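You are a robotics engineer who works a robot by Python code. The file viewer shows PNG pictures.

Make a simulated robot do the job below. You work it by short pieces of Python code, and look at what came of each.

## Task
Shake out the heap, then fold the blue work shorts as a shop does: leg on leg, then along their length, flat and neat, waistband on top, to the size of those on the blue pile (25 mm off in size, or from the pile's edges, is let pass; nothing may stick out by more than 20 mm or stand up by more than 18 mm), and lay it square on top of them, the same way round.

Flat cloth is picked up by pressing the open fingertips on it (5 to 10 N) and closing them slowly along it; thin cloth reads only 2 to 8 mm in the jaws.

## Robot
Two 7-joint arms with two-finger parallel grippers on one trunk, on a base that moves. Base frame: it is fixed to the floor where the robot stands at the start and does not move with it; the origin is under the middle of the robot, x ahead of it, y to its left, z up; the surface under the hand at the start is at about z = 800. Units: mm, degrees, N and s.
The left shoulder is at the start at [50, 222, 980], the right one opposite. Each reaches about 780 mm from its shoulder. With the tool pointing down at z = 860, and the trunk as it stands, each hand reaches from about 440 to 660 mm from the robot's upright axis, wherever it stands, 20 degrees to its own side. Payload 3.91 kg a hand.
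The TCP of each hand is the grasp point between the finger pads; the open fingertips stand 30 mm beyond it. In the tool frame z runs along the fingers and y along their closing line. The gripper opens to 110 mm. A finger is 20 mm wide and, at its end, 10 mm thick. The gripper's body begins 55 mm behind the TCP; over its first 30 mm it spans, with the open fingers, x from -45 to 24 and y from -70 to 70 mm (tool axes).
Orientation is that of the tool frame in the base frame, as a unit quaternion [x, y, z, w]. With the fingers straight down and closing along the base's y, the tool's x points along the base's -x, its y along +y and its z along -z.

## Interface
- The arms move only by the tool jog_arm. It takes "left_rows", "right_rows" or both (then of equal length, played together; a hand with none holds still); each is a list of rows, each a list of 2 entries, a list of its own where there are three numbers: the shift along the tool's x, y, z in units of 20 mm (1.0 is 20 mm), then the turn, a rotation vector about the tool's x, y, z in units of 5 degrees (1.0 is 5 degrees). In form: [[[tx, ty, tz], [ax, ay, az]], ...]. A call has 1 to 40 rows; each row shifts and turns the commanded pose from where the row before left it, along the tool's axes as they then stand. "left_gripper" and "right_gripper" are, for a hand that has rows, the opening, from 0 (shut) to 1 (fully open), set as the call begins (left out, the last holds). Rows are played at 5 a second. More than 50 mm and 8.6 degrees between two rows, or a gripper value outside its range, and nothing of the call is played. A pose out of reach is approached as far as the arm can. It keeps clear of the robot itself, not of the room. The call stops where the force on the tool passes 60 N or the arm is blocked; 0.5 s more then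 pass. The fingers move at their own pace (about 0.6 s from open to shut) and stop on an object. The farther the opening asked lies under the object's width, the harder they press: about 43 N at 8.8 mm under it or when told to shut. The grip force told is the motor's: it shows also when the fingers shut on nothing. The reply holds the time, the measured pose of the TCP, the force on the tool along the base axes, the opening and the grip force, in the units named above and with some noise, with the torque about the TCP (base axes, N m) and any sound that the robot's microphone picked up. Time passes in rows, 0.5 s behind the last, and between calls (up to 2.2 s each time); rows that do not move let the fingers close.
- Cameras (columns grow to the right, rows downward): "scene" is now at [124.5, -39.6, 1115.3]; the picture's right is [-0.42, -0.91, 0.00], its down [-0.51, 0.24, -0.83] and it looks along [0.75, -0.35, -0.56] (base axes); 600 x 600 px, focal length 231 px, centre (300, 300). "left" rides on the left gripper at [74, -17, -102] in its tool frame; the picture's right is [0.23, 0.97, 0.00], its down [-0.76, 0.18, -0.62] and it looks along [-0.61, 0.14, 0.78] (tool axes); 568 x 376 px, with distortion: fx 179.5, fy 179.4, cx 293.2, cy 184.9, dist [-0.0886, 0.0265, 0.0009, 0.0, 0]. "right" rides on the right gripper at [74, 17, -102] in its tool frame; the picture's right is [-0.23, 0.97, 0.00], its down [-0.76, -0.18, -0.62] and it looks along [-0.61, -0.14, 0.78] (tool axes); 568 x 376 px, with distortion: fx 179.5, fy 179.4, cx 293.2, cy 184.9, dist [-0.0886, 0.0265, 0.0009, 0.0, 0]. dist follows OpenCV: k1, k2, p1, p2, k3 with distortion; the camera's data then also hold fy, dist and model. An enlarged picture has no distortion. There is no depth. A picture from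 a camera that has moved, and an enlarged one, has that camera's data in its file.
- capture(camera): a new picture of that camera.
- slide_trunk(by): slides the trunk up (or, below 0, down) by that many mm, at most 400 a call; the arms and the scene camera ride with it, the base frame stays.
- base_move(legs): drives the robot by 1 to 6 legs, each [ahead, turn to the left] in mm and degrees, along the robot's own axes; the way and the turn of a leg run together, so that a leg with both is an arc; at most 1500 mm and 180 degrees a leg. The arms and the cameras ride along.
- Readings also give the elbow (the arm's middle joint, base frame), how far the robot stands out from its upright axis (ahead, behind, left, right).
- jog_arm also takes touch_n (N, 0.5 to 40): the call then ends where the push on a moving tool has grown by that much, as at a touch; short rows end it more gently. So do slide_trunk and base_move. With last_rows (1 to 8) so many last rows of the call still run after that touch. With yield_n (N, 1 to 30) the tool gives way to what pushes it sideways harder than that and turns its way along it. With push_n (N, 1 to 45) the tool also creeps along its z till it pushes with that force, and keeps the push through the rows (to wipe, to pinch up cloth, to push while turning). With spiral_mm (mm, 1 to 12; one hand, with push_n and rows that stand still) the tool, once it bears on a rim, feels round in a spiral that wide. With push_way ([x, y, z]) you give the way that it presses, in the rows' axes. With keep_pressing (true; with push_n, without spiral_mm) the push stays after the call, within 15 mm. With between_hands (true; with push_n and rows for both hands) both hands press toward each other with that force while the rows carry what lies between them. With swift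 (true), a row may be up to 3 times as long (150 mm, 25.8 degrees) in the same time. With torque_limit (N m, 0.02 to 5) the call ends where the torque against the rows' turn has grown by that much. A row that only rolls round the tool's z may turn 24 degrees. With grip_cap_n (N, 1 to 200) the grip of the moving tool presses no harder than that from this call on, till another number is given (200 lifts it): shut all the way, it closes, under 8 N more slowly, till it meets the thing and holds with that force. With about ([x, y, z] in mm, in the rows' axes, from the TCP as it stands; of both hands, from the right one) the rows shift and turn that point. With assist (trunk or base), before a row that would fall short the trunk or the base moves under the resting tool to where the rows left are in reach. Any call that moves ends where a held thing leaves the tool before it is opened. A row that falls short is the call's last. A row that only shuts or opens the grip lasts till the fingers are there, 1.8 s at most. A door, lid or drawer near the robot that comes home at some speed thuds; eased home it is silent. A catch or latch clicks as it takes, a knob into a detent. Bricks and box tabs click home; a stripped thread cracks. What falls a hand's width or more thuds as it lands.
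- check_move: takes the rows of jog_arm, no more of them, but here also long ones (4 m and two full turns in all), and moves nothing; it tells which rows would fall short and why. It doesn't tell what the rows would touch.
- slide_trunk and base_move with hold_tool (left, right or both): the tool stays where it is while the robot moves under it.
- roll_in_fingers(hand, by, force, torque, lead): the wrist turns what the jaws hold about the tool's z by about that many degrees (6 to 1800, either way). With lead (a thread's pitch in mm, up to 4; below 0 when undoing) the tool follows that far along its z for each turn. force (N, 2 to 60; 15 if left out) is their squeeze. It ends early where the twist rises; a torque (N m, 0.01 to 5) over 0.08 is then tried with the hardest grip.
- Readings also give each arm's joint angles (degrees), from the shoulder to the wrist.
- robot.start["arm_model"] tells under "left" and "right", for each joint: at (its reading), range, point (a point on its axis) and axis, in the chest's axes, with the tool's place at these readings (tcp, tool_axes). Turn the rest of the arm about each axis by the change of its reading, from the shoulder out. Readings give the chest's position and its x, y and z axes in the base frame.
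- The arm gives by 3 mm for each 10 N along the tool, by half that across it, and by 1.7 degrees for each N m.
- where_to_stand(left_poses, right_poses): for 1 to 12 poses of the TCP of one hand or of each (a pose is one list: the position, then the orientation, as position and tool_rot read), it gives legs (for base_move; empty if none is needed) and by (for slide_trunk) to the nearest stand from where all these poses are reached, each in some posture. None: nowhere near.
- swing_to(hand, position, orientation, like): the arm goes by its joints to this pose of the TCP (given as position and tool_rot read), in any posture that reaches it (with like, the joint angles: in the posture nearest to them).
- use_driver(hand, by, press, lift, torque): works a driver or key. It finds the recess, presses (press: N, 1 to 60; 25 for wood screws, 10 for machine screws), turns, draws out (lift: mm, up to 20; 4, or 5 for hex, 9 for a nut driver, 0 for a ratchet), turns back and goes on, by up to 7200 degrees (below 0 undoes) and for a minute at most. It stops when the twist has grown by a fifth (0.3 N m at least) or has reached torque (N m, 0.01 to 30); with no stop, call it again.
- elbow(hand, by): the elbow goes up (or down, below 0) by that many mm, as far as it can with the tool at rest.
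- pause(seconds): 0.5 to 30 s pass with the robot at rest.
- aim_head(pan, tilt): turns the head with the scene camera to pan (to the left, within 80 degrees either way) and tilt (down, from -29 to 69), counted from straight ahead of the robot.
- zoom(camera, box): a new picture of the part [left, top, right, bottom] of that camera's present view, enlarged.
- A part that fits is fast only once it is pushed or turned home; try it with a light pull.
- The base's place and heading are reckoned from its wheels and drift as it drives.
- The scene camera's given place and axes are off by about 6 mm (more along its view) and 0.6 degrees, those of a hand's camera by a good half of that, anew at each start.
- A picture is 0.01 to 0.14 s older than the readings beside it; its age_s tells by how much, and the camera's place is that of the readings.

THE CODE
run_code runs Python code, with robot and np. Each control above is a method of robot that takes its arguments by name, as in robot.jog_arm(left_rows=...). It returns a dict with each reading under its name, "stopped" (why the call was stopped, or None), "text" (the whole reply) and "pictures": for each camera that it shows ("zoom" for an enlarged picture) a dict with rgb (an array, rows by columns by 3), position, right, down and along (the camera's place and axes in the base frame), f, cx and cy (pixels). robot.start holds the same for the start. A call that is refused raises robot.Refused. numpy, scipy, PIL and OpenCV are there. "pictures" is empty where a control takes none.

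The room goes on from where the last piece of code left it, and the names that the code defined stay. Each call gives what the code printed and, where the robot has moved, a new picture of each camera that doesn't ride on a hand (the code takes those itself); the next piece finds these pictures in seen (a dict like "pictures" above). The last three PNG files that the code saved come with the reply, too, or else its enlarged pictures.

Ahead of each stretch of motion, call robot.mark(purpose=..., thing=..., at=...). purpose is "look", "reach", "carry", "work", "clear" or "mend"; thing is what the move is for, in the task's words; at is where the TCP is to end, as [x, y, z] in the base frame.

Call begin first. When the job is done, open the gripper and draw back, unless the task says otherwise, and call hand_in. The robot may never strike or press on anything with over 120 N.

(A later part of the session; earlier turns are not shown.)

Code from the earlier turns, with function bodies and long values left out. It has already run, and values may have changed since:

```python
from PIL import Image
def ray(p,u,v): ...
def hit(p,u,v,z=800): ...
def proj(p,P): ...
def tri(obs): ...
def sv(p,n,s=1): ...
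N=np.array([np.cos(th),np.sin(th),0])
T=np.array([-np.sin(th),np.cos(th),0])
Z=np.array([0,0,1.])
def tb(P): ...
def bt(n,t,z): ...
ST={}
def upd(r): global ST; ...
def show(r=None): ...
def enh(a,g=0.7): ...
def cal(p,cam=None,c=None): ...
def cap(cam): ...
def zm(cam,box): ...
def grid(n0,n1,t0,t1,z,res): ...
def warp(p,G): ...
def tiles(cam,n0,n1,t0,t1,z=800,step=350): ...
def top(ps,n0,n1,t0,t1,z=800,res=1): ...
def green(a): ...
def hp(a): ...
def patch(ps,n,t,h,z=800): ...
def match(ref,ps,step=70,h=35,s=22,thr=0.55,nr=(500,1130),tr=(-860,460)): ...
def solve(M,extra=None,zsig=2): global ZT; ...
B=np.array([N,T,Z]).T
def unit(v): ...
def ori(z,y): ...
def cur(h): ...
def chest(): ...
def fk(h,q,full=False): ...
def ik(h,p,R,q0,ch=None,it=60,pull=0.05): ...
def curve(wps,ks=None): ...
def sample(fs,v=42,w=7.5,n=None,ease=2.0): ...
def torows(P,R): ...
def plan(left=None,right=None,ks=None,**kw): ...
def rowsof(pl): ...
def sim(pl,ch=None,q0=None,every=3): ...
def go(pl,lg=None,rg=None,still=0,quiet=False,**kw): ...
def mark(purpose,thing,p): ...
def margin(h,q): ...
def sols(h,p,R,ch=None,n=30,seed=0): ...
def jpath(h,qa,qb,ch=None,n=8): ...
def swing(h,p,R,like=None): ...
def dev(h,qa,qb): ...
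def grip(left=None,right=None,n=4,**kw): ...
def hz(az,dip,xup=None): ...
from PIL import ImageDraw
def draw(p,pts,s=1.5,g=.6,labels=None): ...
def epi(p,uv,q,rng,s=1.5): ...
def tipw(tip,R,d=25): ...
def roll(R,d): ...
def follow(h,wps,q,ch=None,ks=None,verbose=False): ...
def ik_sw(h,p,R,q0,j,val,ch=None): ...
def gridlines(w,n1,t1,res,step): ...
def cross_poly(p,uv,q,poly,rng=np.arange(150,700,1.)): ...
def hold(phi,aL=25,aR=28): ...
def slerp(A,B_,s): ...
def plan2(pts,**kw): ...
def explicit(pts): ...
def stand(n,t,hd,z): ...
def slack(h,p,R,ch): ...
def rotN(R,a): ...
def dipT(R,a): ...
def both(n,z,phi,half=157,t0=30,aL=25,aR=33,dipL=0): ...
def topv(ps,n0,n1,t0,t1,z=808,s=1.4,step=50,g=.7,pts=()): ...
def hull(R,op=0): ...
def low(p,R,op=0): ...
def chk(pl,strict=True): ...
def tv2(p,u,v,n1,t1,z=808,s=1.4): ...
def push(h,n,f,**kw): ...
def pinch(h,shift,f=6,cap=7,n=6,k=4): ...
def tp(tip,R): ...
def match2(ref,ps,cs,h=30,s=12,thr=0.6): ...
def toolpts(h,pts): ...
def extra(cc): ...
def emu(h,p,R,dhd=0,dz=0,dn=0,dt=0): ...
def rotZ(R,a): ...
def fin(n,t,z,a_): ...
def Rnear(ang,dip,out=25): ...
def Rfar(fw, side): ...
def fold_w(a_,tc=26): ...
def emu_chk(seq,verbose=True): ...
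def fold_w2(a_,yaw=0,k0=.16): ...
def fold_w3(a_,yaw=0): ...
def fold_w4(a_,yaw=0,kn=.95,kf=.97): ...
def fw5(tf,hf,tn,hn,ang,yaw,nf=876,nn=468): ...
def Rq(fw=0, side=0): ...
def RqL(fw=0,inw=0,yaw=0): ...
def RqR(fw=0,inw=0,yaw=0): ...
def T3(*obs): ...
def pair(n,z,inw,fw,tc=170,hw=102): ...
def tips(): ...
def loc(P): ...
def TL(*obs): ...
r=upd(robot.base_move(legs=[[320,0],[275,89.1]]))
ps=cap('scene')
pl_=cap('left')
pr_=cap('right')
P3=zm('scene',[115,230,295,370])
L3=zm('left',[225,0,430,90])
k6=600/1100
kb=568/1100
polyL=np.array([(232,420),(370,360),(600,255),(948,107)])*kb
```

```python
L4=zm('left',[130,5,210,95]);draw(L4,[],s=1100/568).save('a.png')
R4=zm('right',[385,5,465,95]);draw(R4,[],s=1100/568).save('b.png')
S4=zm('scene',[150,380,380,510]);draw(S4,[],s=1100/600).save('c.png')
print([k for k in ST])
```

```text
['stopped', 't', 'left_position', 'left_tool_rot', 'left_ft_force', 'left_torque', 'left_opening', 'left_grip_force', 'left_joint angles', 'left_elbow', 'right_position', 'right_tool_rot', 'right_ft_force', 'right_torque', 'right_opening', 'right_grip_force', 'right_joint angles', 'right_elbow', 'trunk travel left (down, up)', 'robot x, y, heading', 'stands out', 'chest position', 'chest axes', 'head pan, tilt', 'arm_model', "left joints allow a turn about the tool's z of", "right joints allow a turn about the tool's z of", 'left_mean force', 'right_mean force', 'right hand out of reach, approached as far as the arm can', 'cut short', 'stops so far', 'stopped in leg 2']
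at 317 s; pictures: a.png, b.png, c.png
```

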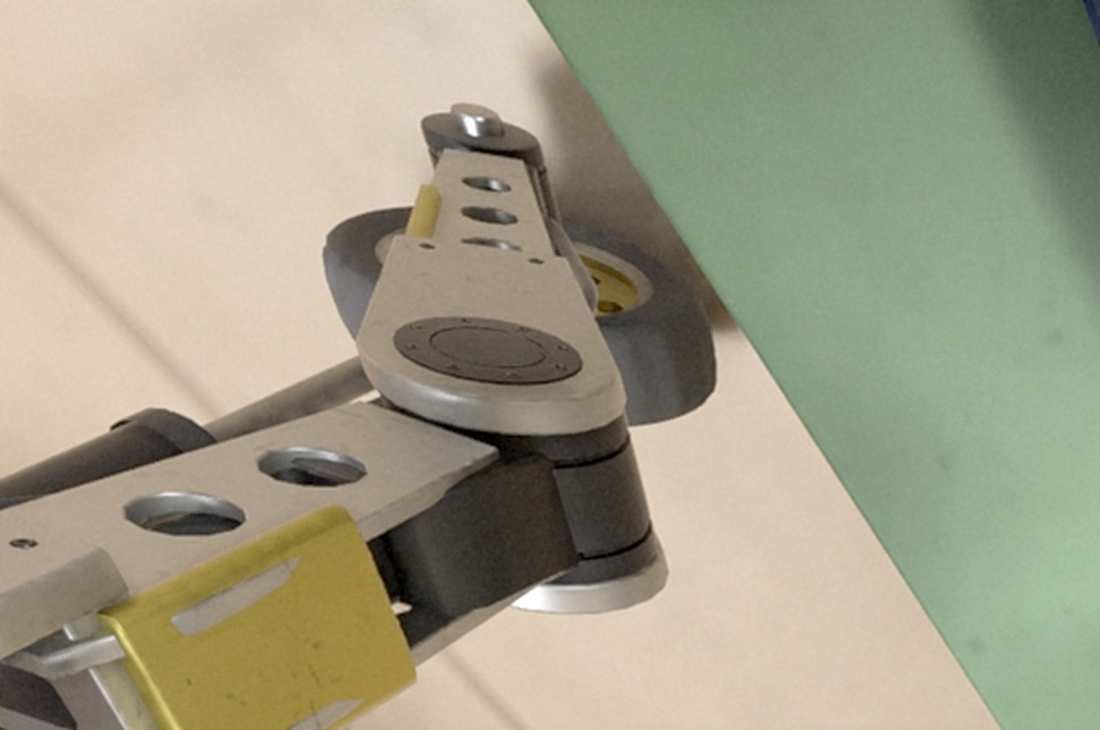

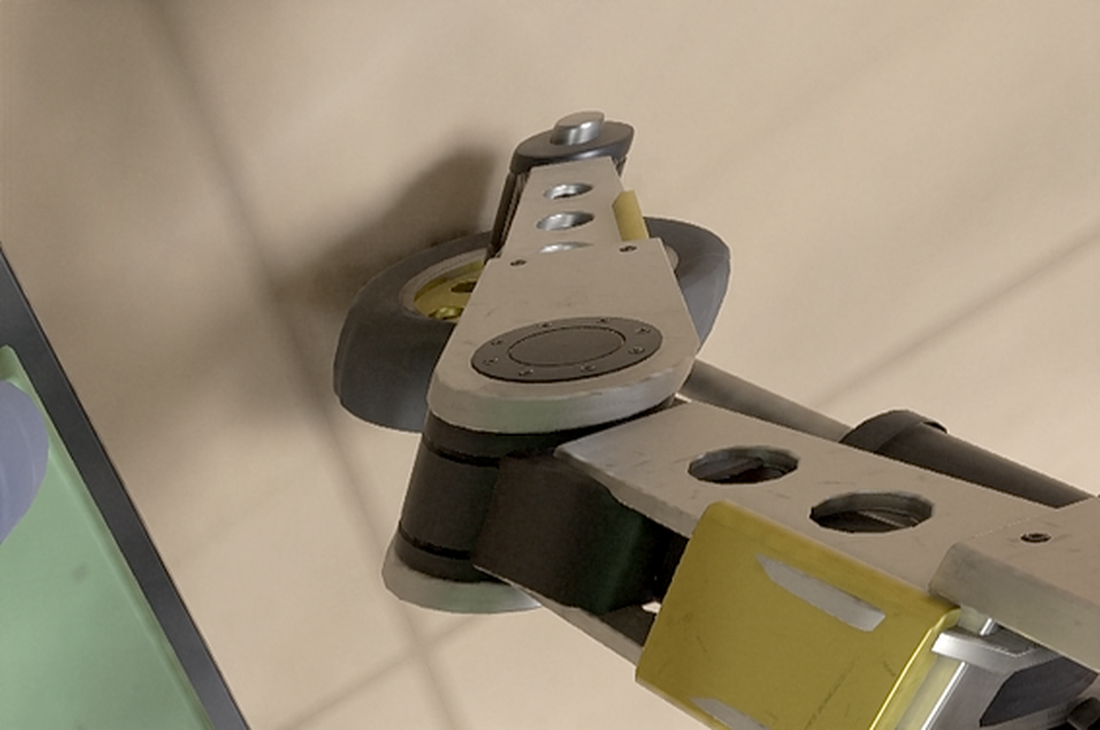

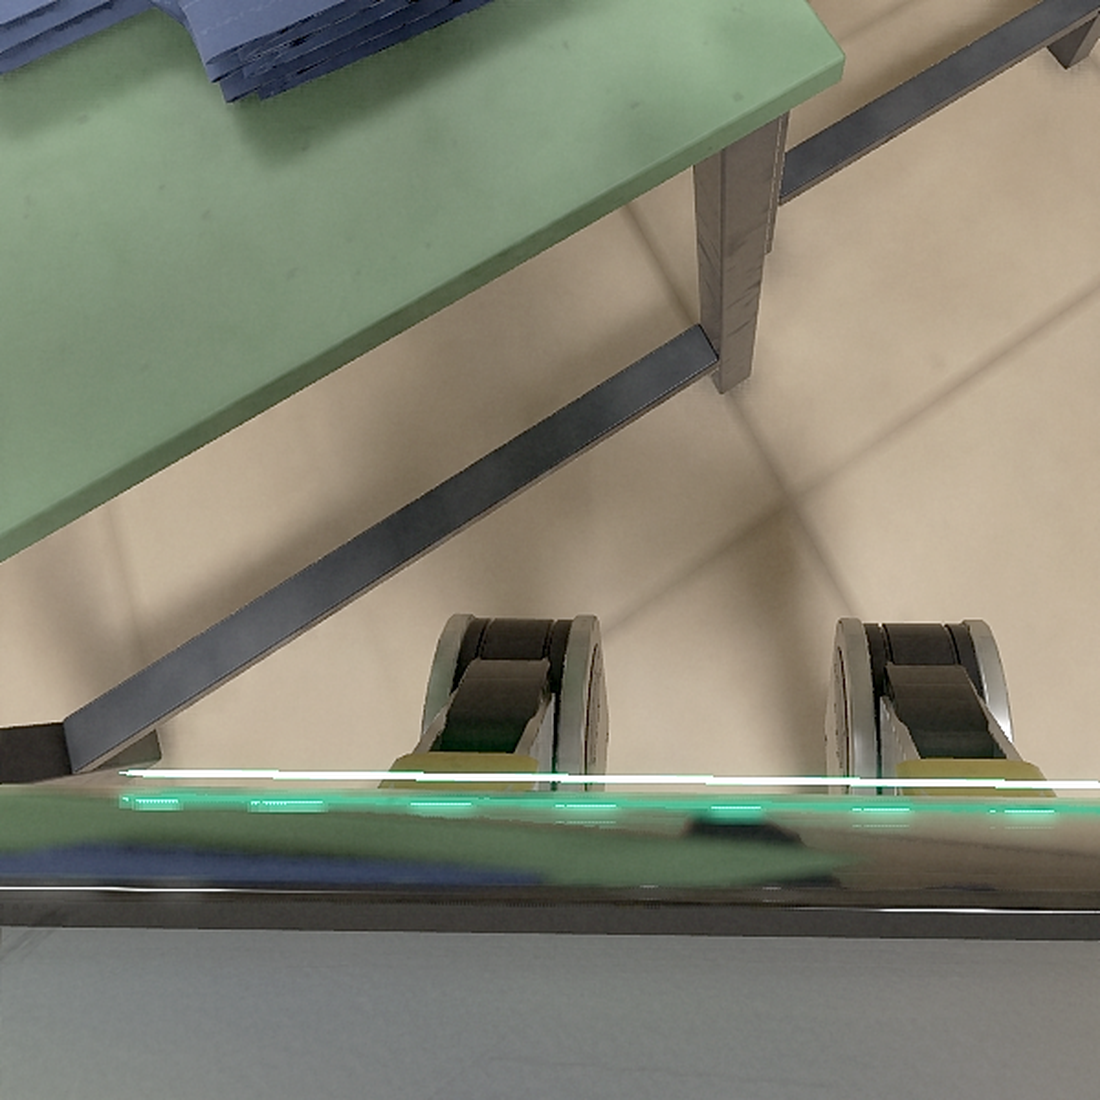

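```python
def rob(P):
    x,y,hd=ST['robot x, y, heading'];a=np.radians(hd);d=np.array(P)[:2]-[x,y]
    return np.array([d@[np.cos(a),np.sin(a)],d@[-np.sin(a),np.cos(a)],P[2]]).round(0)
X,e=tri([(S4,860*k6,620*k6),(L4,624*kb,395*kb)]);print('right knee inner plate front',rob(X),e)
X,e=tri([(S4,590*k6,617*k6),(R4,428*kb,395*kb)]);print('left knee inner plate front',rob(X),e)
for z in(80,110,140): print(z,'wheel front',rob(hit(L4,712*kb,350*kb,z)),'rear',rob(hit(L4,325*kb,250*kb,z)),'hub',rob(hit(L4,478*kb,118*kb,z)))
for z in(150,200,250): print(z,'stretcher outer',tb(hit(S4,718*k6,362*k6,z)).round(),tb(hit(S4,75*k6,770*k6,z)).round())
print('leg foot',tb(hit(S4,724*k6,392*k6,0)).round(),tb(hit(S4,160*k6,757*k6,0)).round())
```

```text
right knee inner plate front [136. -85. 457.] [3.3323761923775304, 3.3323761923775996]
left knee inner plate front [139.  82. 469.] [1.6922825384063556, 1.6922825384062548]
80 wheel front [  70. -184.   80.] rear [-152. -175.   80.] hub [-38. -88.  80.]
110 wheel front [  79. -173.  110.] rear [-137. -165.  110.] hub [-26. -80. 110.]
140 wheel front [  87. -163.  140.] rear [-123. -155.  140.] hub [-15. -73. 140.]
150 stretcher outer [1137. -912.  150.] [ 539. -890.  150.]
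200 stretcher outer [1131. -921.  200.] [ 559. -899.  200.]
250 stretcher outer [1126. -929.  250.] [ 580. -909.  250.]
leg foot [1143. -916.    0.] [ 545. -894.    0.]
at 317 s; pictures: none, as the robot has not moved
```

```python
mark('carry','blue work shorts',[1085,-770,1179])
r=upd(robot.base_move(legs=[[0,30]]));show()
print([x for x in r['text'].split('\n') if x.split(':')[0] not in robot.start])
ps=cap('scene');draw(ps,[],s=1.8).save('a.png')
pl_=cap('left');draw(pl_,[],s=1.8).save('b.png')
pr_=cap('right');draw(pr_,[],s=1.8).save('c.png')
```

```text
t 319.1 stopped None
left ntz [ 857.4 -762.2 1178.2] rot [0.237, 0.959, 0.055, 0.143] F [-0.5, 1.2, 1.0] open 5.1 grip 43.6 q [89.5, 37.3, -59.7, 104.5, 93.7, -101.8, -23.1] elb [ 575. -885. 1217.]
right ntz [1078.1 -777.4 1177.9] rot [0.964, -0.22, -0.094, -0.114] F [-1.1, -0.9, -3.1] open 3.5 grip 43.2 q [90.4, 36.0, -60.8, 104.5, 93.3, -101.9, -22.4] elb [1346. -929. 1221.]
base nt [  944. -1208.] 62.8 chest [387.6, -1481.6, 1209.3] out [480.0, 290.0, 460.0, 450.0] head [0.1, 55.0]
['stops so far: 1']
at 320 s; pictures: scene, a.png, b.png, c.png
```

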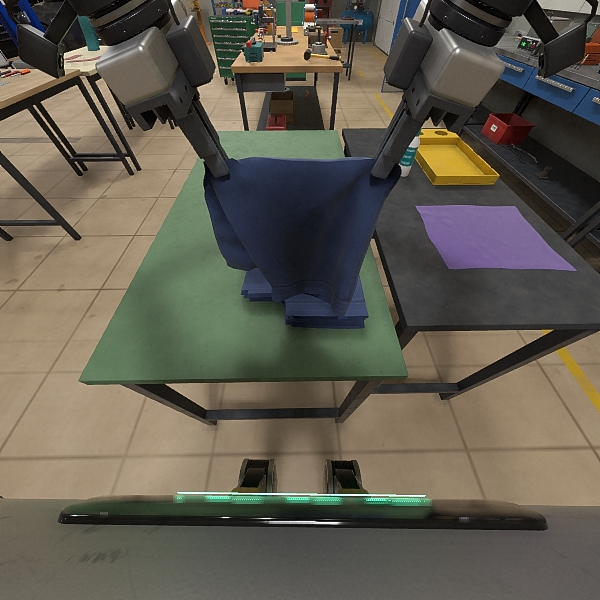

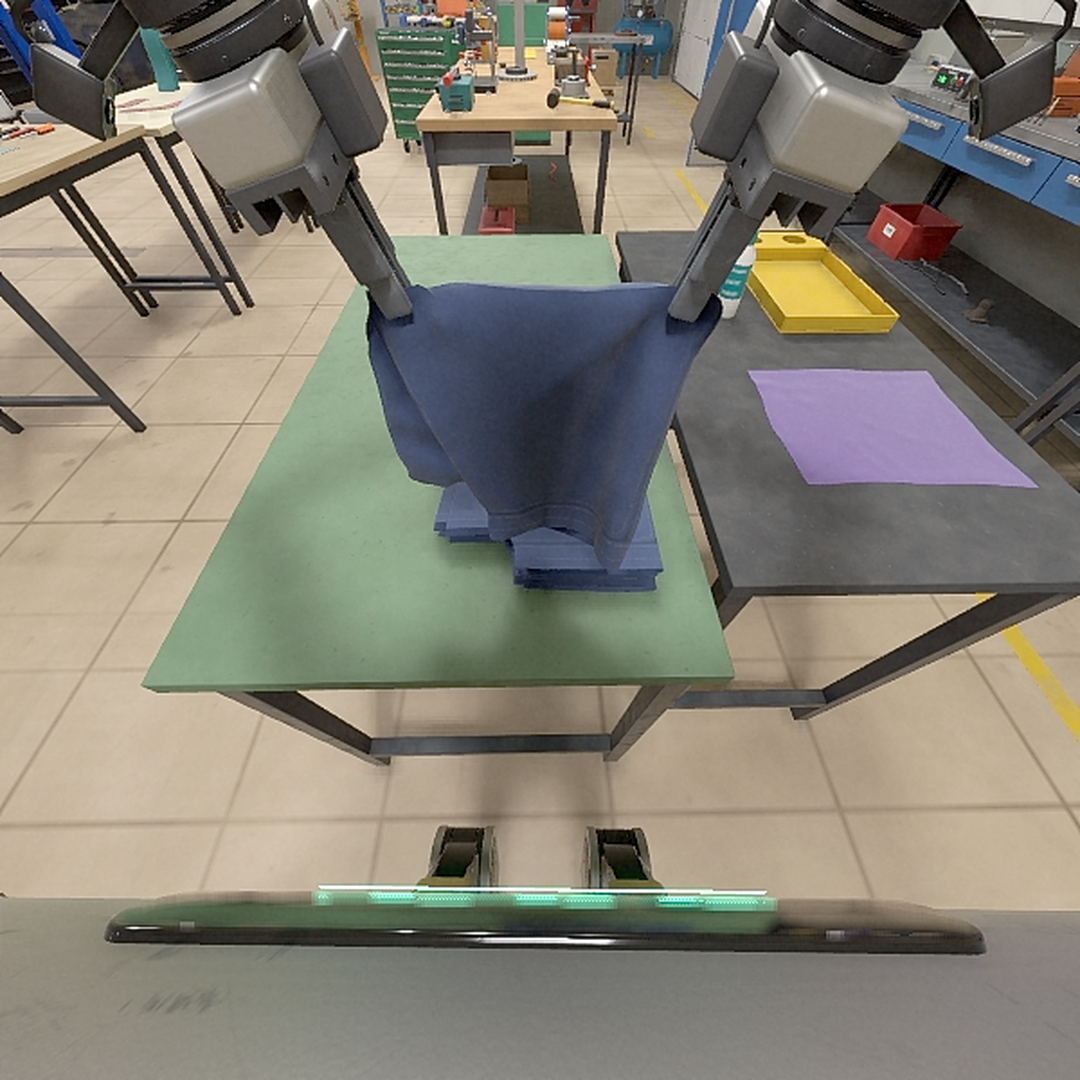

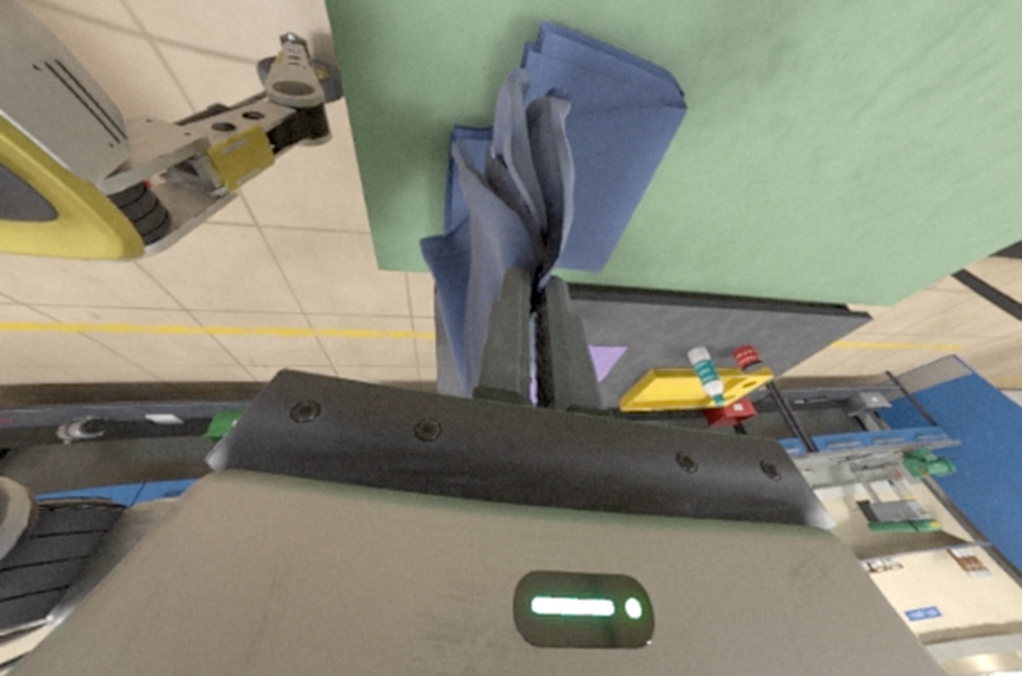

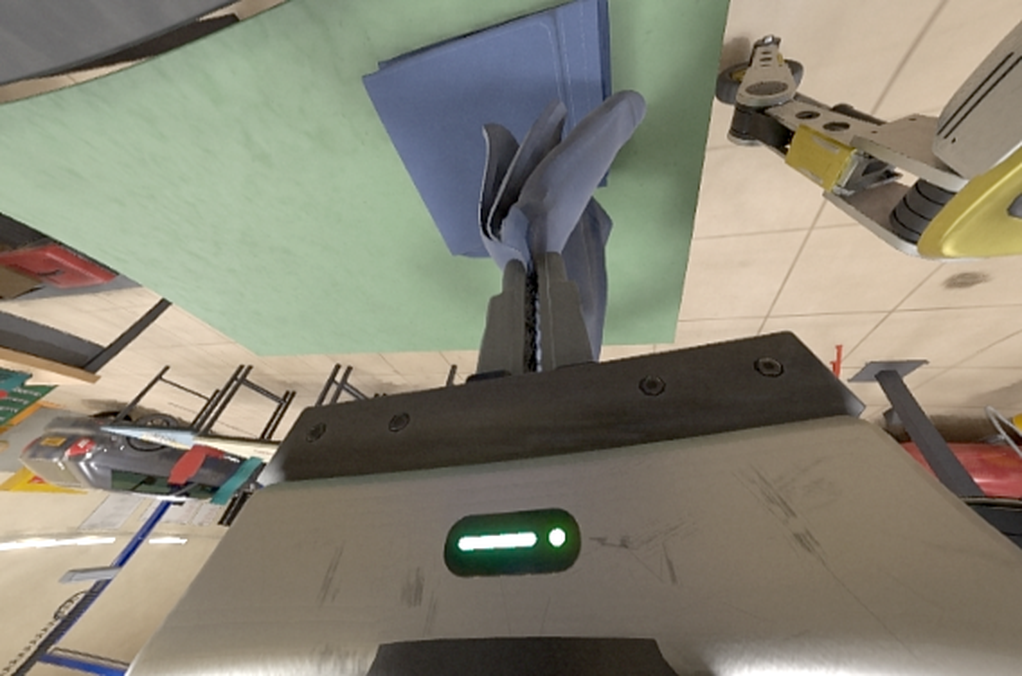

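```python
L5=zm('left',[235,0,395,160]);draw(L5,[],s=1100/568).save('a.png')
R5=zm('right',[190,0,365,150]);draw(R5,[],s=1100/568).save('b.png')
S5=zm('scene',[230,230,385,345]);draw(S5,[],s=1100/600).save('c.png')
```

```text
at 320 s; pictures: a.png, b.png, c.png
```

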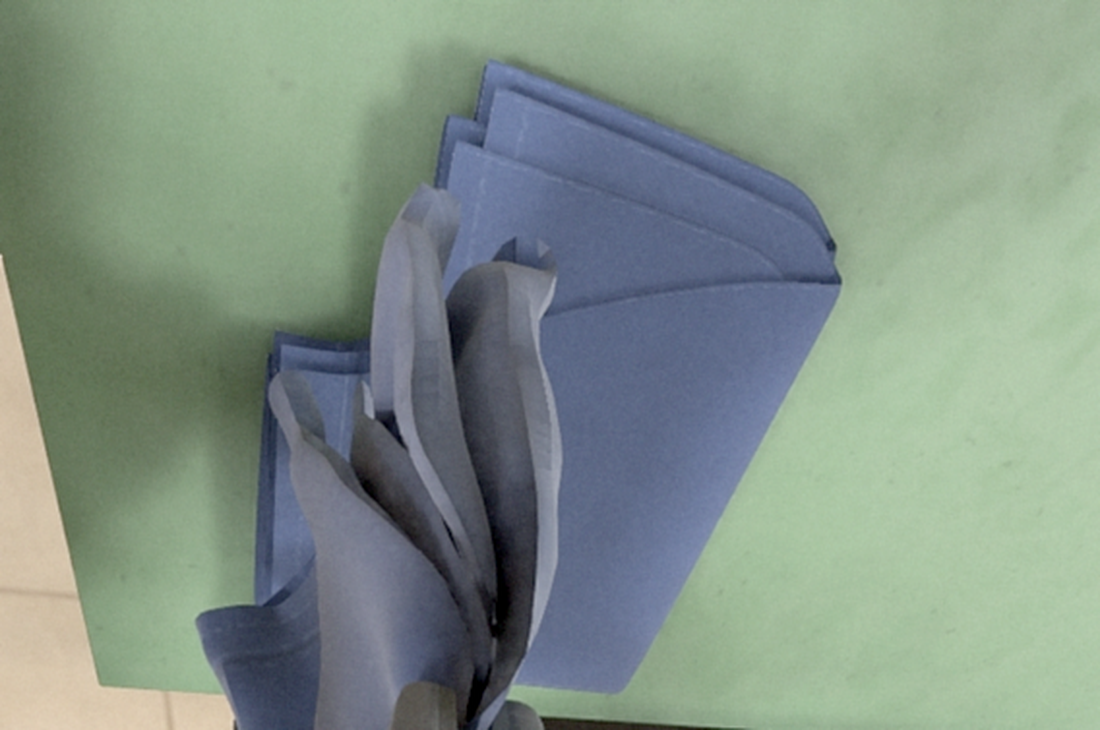

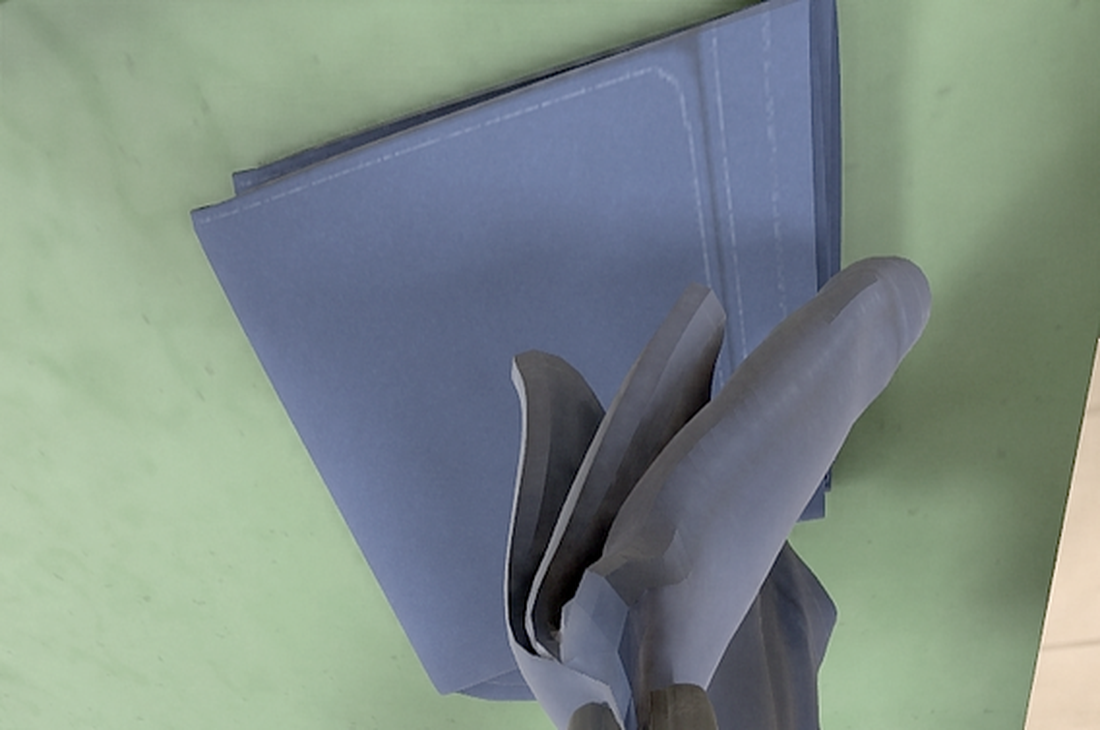

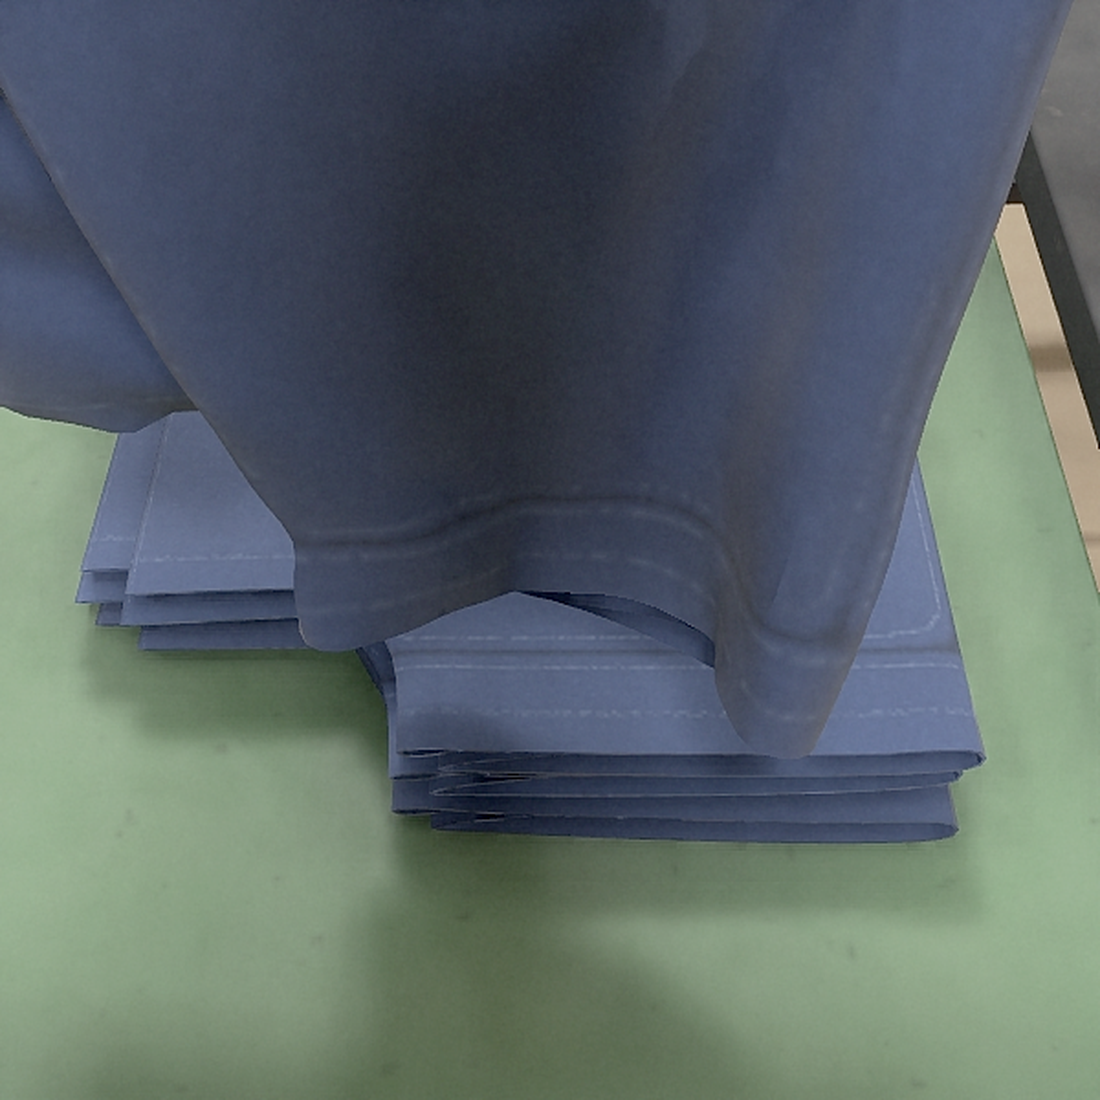

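```python
PC={}
def TP(nm,*obs):
    X,e=tri(obs);PC[nm]=X;print(nm,tb(X).round(1),np.round(e,1))
TP('fold right',(L5,622*kb,692*kb),(R5,192*kb,212*kb))
TP('fold left',(L5,840*kb,285*kb),(R5,442*kb,694*kb))
TP('waist left',(R5,823*kb,518*kb),(S5,397*k6,751*k6))
TP('hem upper',(L5,456*kb,141*kb),(S5,127*k6,594*k6))
TP('hem lower',(L5,497*kb,89*kb),(S5,81*k6,570*k6))
TP('stitch corner',(R5,665*kb,72*kb),(S5,937*k6,624*k6))
TP('table corner',(L5,99*kb,685*kb),(ps,733/1.8,679/1.8))
for z in(840,845): print('waist right',tb(hit(S5,984*k6,754*k6,z)).round(1))
```

```text
fold right [1132.9 -543.9  843.2] [1.3 1.3]
fold left [ 860.8 -530.2  843.1] [0.1 0.1]
waist left [ 934.8 -799.   842.3] [0.2 0.2]
hem upper [ 838.8 -724.8  835.1] [1.2 1.2]
hem lower [ 820.9 -710.8  832.7] [0.8 0.8]
stitch corner [1120.9 -758.5  845.3] [0.7 0.7]
table corner [1193.2 -939.6  797.5] [1.1 1.1]
waist right [1127.6 -808.7  840. ]
waist right [1125.7 -811.7  845. ]
at 320 s; pictures: none, as the robot has not moved
```

```python
N_old,T_old,B_old=N.copy(),T.copy(),B.copy()
a_=np.radians(87.7);N=np.cos(a_)*N_old+np.sin(a_)*T_old;T=np.cross(Z,N);B=np.array([N,T,Z]).T
O=np.r_[PC['fold right'][:2],0]
def tb(P): P=np.asarray(P,float)-O; return np.stack([P@N,P@T,P[...,2]],-1)
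def bt(n,t,z): return O+n*N+t*T+z*Z
def grid(n0,n1,t0,t1,z,res):
    nn=np.arange(n1,n0,-res);tt=np.arange(t1,t0,-res)
    TT,NN=np.meshgrid(tt,nn)
    return O+NN[...,None]*N+TT[...,None]*T+z*Z
def mark(purpose,thing,p): robot.mark(purpose=purpose,thing=thing,at=bt(*p).round(0).tolist())
def draw(p,pts=(),s=1.5,g=.6,labels=None,poly=None):
    im=Image.fromarray(enh(p['rgb'],g));im=im.resize((int(im.width*s),int(im.height*s)),Image.LANCZOS);d=ImageDraw.Draw(im)
    for i,P in enumerate(pts):
        u,v=proj(p,bt(*P))*s;d.ellipse([u-3,v-3,u+3,v+3],outline='red');d.text((u+5,v-5),str(labels[i]) if labels is not None else str(i),fill='yellow')
    if poly is not None:
        Q=np.concatenate([np.linspace(poly[i],poly[(i+1)%len(poly)],12) for i in range(len(poly))])
        d.line([tuple(proj(p,bt(*q))*s) for q in Q],fill=(255,60,60),width=1)
    return im
for k,v in PC.items(): print(k,tb(v).round(0))
PILE=np.array([(0,0,845),(3,272,843),(-45,289,833),(-179,305,833),(-192,287,835),(-192,208,840),(-225,189,845),(-263,188,842),(-265,-4,841)],float)
show();print(tips())
def pr2(a,h,l=135,fw=10,da=0,hw=104,dz=0):
    yaw=np.degrees(np.arctan2(da,2*hw))
    return tp([a-da/2,l+hw,848+h-dz/2],RqL(fw,14,yaw)),tp([a+da/2,l-hw,848+h+dz/2],RqR(fw,14,yaw))
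Wp=[pr2(-285,265,145),pr2(-296,224,138),pr2(-270,201,136),pr2(-205,172,135,10,6),pr2(-130,105,135,12,10),pr2(-70,48,135,15,14),pr2(-45,27,135,17,16),pr2(-20,24,135,19,16)]
pl_=plan(left=[w[0] for w in Wp],right=[w[1] for w in Wp],n=38,ease=.01);chk(pl_,False);sim(pl_,every=6)
draw(ps,poly=PILE,s=1.8).save('a.png')
```

```text
fold right [  0.   0. 843.]
fold left [  3. 272. 843.]
waist left [-263.  188.  842.]
hem upper [-193.  287.  835.]
hem lower [-179.  305.  833.]
stitch corner [-215.    3.  845.]
table corner [-393.  -76.  797.]
t 319.1 stopped None
left ntz [-229.1  266.5 1178.2] rot [0.237, 0.959, 0.055, 0.143] F [-0.5, 1.2, 1.0] open 5.1 grip 43.6 q [89.5, 37.3, -59.7, 104.5, 93.7, -101.8, -23.1] elb [-363.  544. 1217.]
right ntz [-235.5   45.4 1177.9] rot [0.964, -0.22, -0.094, -0.114] F [-1.1, -0.9, -3.1] open 3.5 grip 43.2 q [90.4, 36.0, -60.8, 104.5, 93.3, -101.9, -22.4] elb [-376. -228. 1221.]
base nt [-671.  162.] 62.8 chest [387.6, -1481.6, 1209.3] out [480.0, 290.0, 460.0, 450.0] head [0.1, 55.0]
[array([-224.19527643,  258.84003038, 1149.60939275]), array([-230.10391239,   52.2961975 , 1149.21053857])]
38 rows: every row is in reach
left 0 [-229.  266. 1178.] [  92.   38.  -63.  104.   95. -100.  -23.] 0.0 0.0 [-366.  548. 1226.]
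left 6 [-290.  256. 1142.] [ 98.  44. -75. 121.  99. -89. -12.] 0.0 0.0 [-386.  573. 1245.]
left 12 [-284.  248. 1083.] [ 95.  44. -84. 123.  91. -81. -11.] 0.0 0.0 [-384.  572. 1230.]
left 18 [-219.  246. 1052.] [ 91.  40. -87. 109.  87. -77. -19.] 0.0 0.0 [-370.  554. 1216.]
left 24 [-164.  246. 1005.] [ 85.  35. -88.  96.  82. -72. -27.] 0.0 0.0 [-357.  534. 1189.]
left 30 [-114.  246.  953.] [ 79.  29. -87.  81.  77. -67. -35.] 0.0 0.0 [-347.  506. 1157.]
left 36 [-62. 246. 903.] [ 72.  21. -84.  63.  73. -60. -44.] 0.0 0.0 [-340.  467. 1125.]
left 38 [-38. 246. 900.] [ 72.  18. -83.  54.  72. -58. -49.] 0.0 0.0 [-336.  447. 1122.]
right 0 [-235.   45. 1178.] [  93.   37.  -64.  105.   95. -100.  -23.] 0.0 0.0 [-380. -232. 1230.]
right 6 [-292.   33. 1137.] [ 96.  48. -74. 121.  99. -89. -18.] 0.0 0.0 [-418. -275. 1239.]
right 12 [-277.   25. 1079.] [ 92.  50. -82. 121.  92. -81. -21.] 0.0 0.0 [-424. -283. 1221.]
right 18 [-210.   24. 1050.] [ 89.  45. -85. 106.  90. -78. -33.] 0.0 0.0 [-402. -261. 1208.]
right 24 [-153.   24. 1003.] [ 84.  38. -86.  91.  86. -73. -43.] 0.0 0.0 [-383. -236. 1183.]
right 30 [-100.   23.  952.] [ 77.  31. -84.  74.  83. -68. -54.] 0.0 0.0 [-367. -202. 1153.]
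right 36 [-45.  23. 903.] [ 72.  20. -80.  51.  81. -61. -69.] 0.0 0.0 [-352. -150. 1124.]
right 38 [-21.  23. 900.] [ 72.  14. -78.  40.  81. -59. -76.] 0.0 0.0 [-345. -123. 1122.]
at 320 s; pictures: scene, a.png
```

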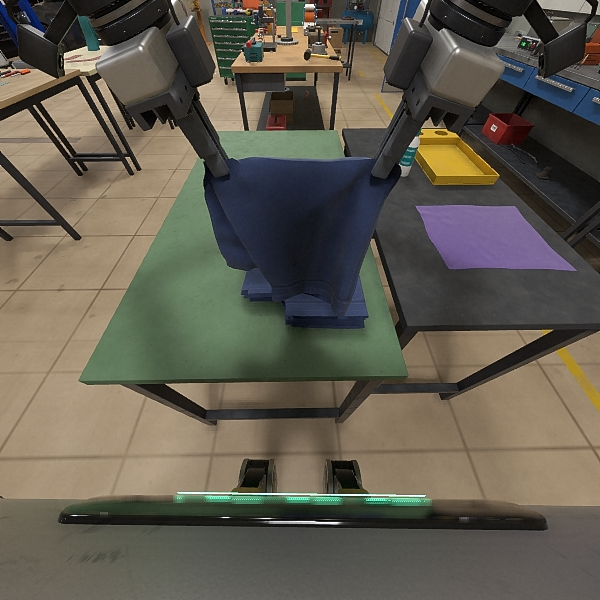

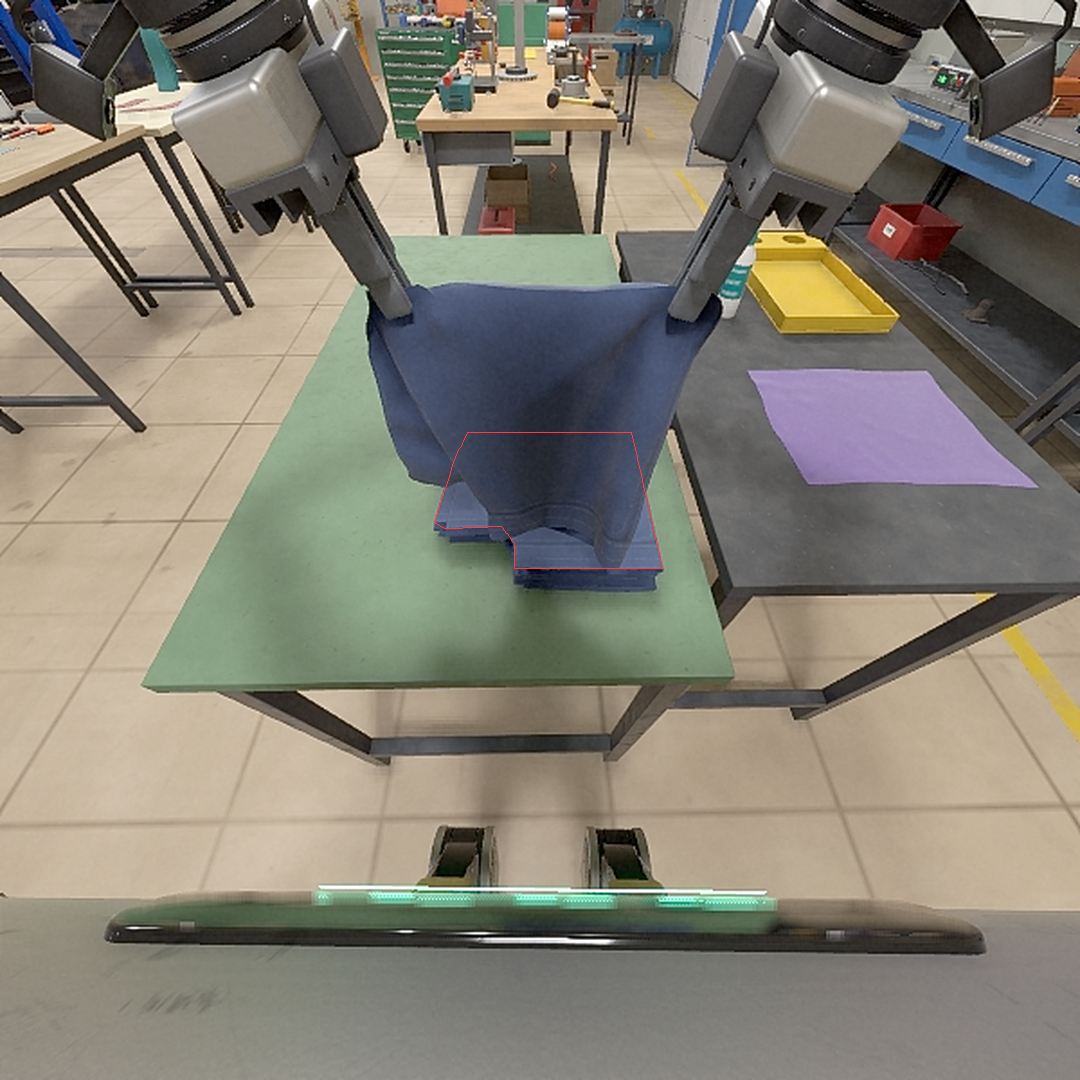

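```python
Wp=[pr2(-280,270,146),pr2(-294,228,139),pr2(-270,203,136),pr2(-205,174,135,8,6)]
pl=plan(left=[w[0] for w in Wp],right=[w[1] for w in Wp],v=13,w=5,ease=3);chk(pl)
mark('carry','blue work shorts, onto the blue pile',Wp[-1][1][0])
r=go(pl,still=1)
L5=zm('left',[190,0,420,190]);draw(L5,s=1100/568).save('a.png')
R5=zm('right',[170,0,420,190]);draw(R5,s=1100/568).save('b.png')
S5=zm('scene',[200,190,410,370]);draw(S5,s=1100/600).save('c.png')
```

```text
21 rows: every row is in reach
left at [-212.4  245.8 1050.7] err [-0.1 -0.4 -0.1] 0.3 F [1.0, 0.8, 1.3] open 5.1 grip 43.8 q [ 76.  36. -68. 106.  80. -90. -23.]
right at [-206.    24.  1050.1] err [-0.2  0.4 -0.7] 0.3 F [0.7, -1.1, -3.4] open 3.5 grip 43.1 q [ 75.  40. -66. 103.  83. -90. -35.]
rows 22 t 324.7 stopped None ["left joints allow a turn about the tool's z of: [150.0, -200.0]", "right joints allow a turn about the tool's z of: [210.0, -130.0]", 'stops so far: 1']
at 325 s; pictures: scene, a.png, b.png, c.png
```

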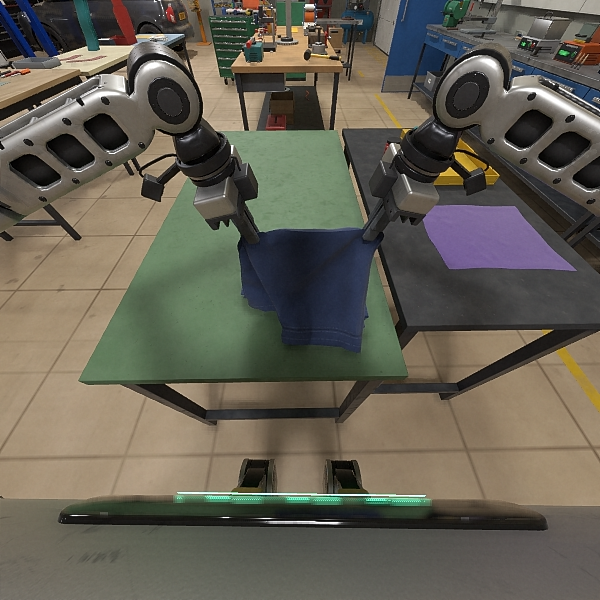

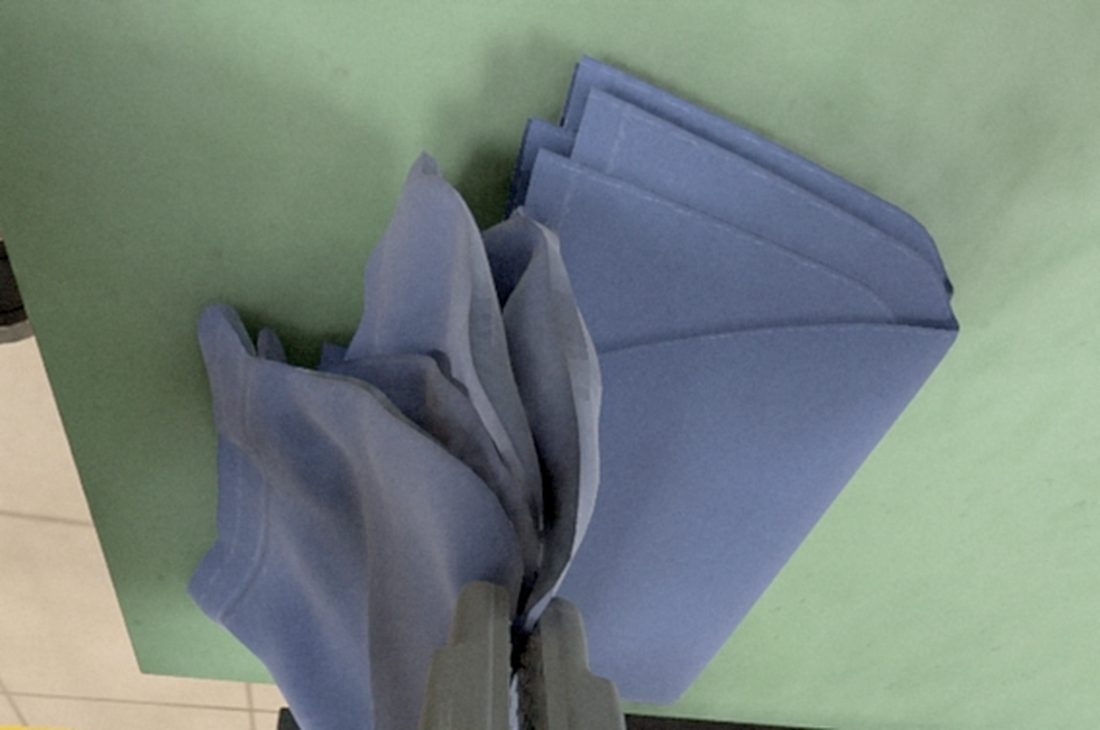

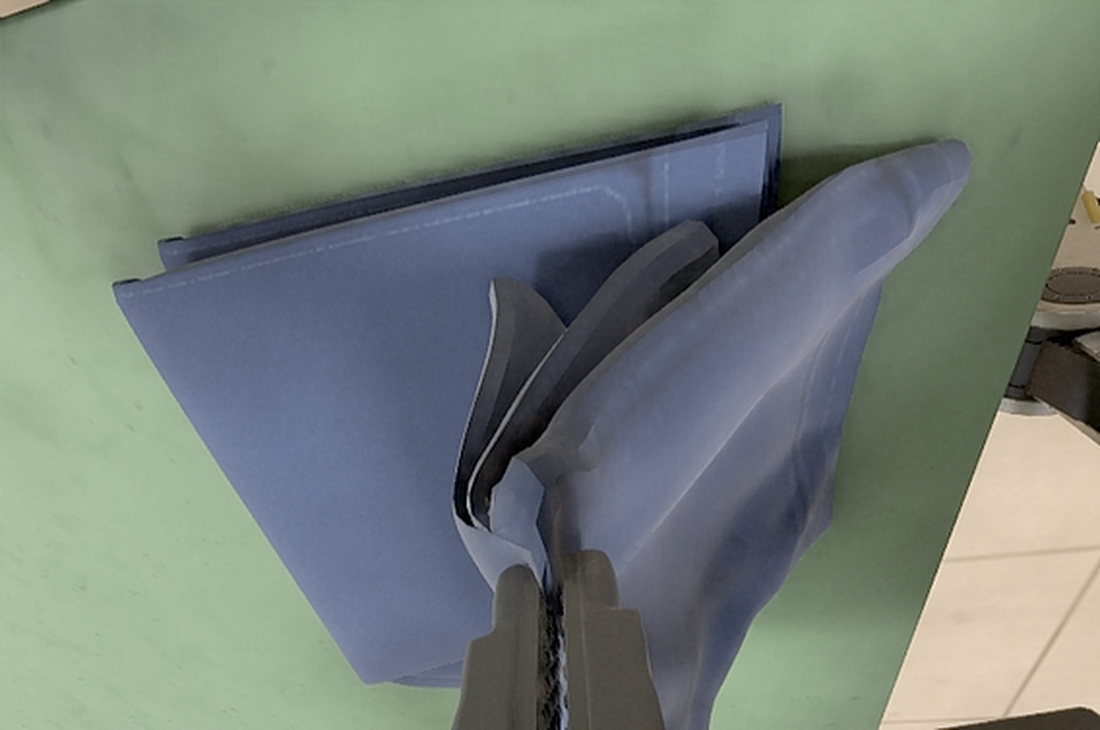

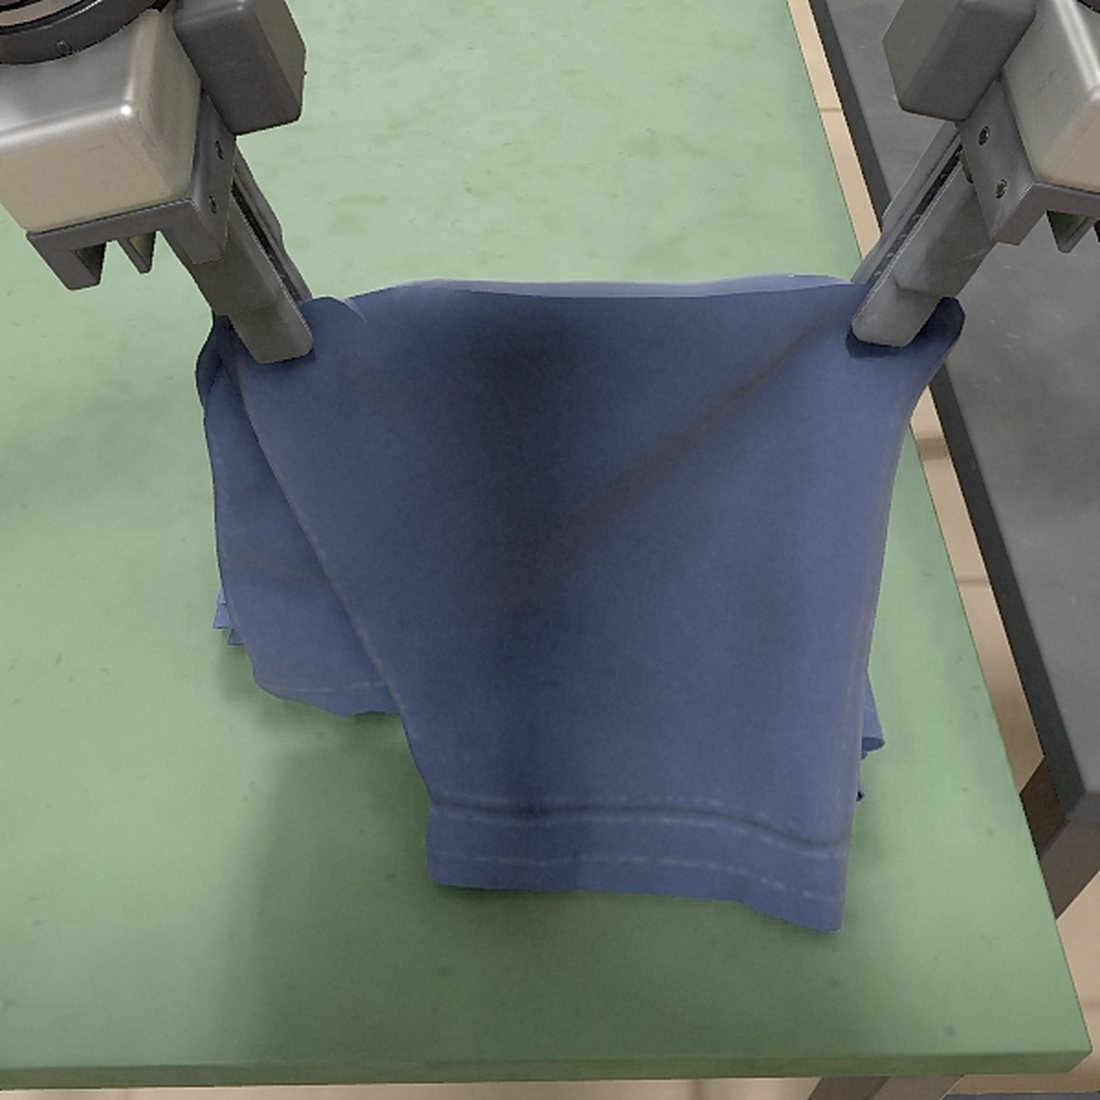

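```python
for nm,p,uv in(('outer leg R corner',R5,(493,280)),('outer leg R 2',R5,(545,297)),('inner leg R corner',R5,(695,222)),('outer leg L corner',L5,(520,210)),('inner leg L corner',L5,(426,153))):
    print(nm,[tb(hit(p,uv[0]*kb,uv[1]*kb,z)).round(0) for z in(835,848,860,872)])
print('waist R',T3((R5,965*kb,145*kb),(S5,838*k6,932*k6)),'waist L',T3((L5,207*kb,310*kb),(S5,432*k6,880*k6)))
print('inner leg L',T3((L5,426*kb,153*kb),(S5,255*k6,680*k6)))
a=zm('right',[255,30,335,100]);draw(a,s=1100/568).save('a.png')
a=zm('left',[260,20,340,90]);draw(a,s=1100/568).save('b.png')
```

```text
outer leg R corner [array([-162.,   28.,  835.]), array([-165.,   24.,  848.]), array([-168.,   20.,  860.]), array([-171.,   16.,  872.])]
outer leg R 2 [array([-182.,   37.,  835.]), array([-184.,   33.,  848.]), array([-186.,   28.,  860.]), array([-188.,   24.,  872.])]
inner leg R corner [array([-244.,   22.,  835.]), array([-243.,   18.,  848.]), array([-243.,   14.,  860.]), array([-242.,   10.,  872.])]
outer leg L corner [array([-195.,  270.,  835.]), array([-197.,  273.,  848.]), array([-199.,  276.,  860.]), array([-201.,  279.,  872.])]
inner leg L corner [array([-231.,  278.,  835.]), array([-232.,  281.,  848.]), array([-232.,  283.,  860.]), array([-233.,  286.,  872.])]
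waist R (array([-342.,   22.,  810.]), array([0.3, 0.3])) waist L (array([-315.,  196.,  806.]), array([0.5, 0.5]))
inner leg L (array([-231.,  279.,  841.]), array([0.8, 0.8]))
at 325 s; pictures: a.png, b.png
```

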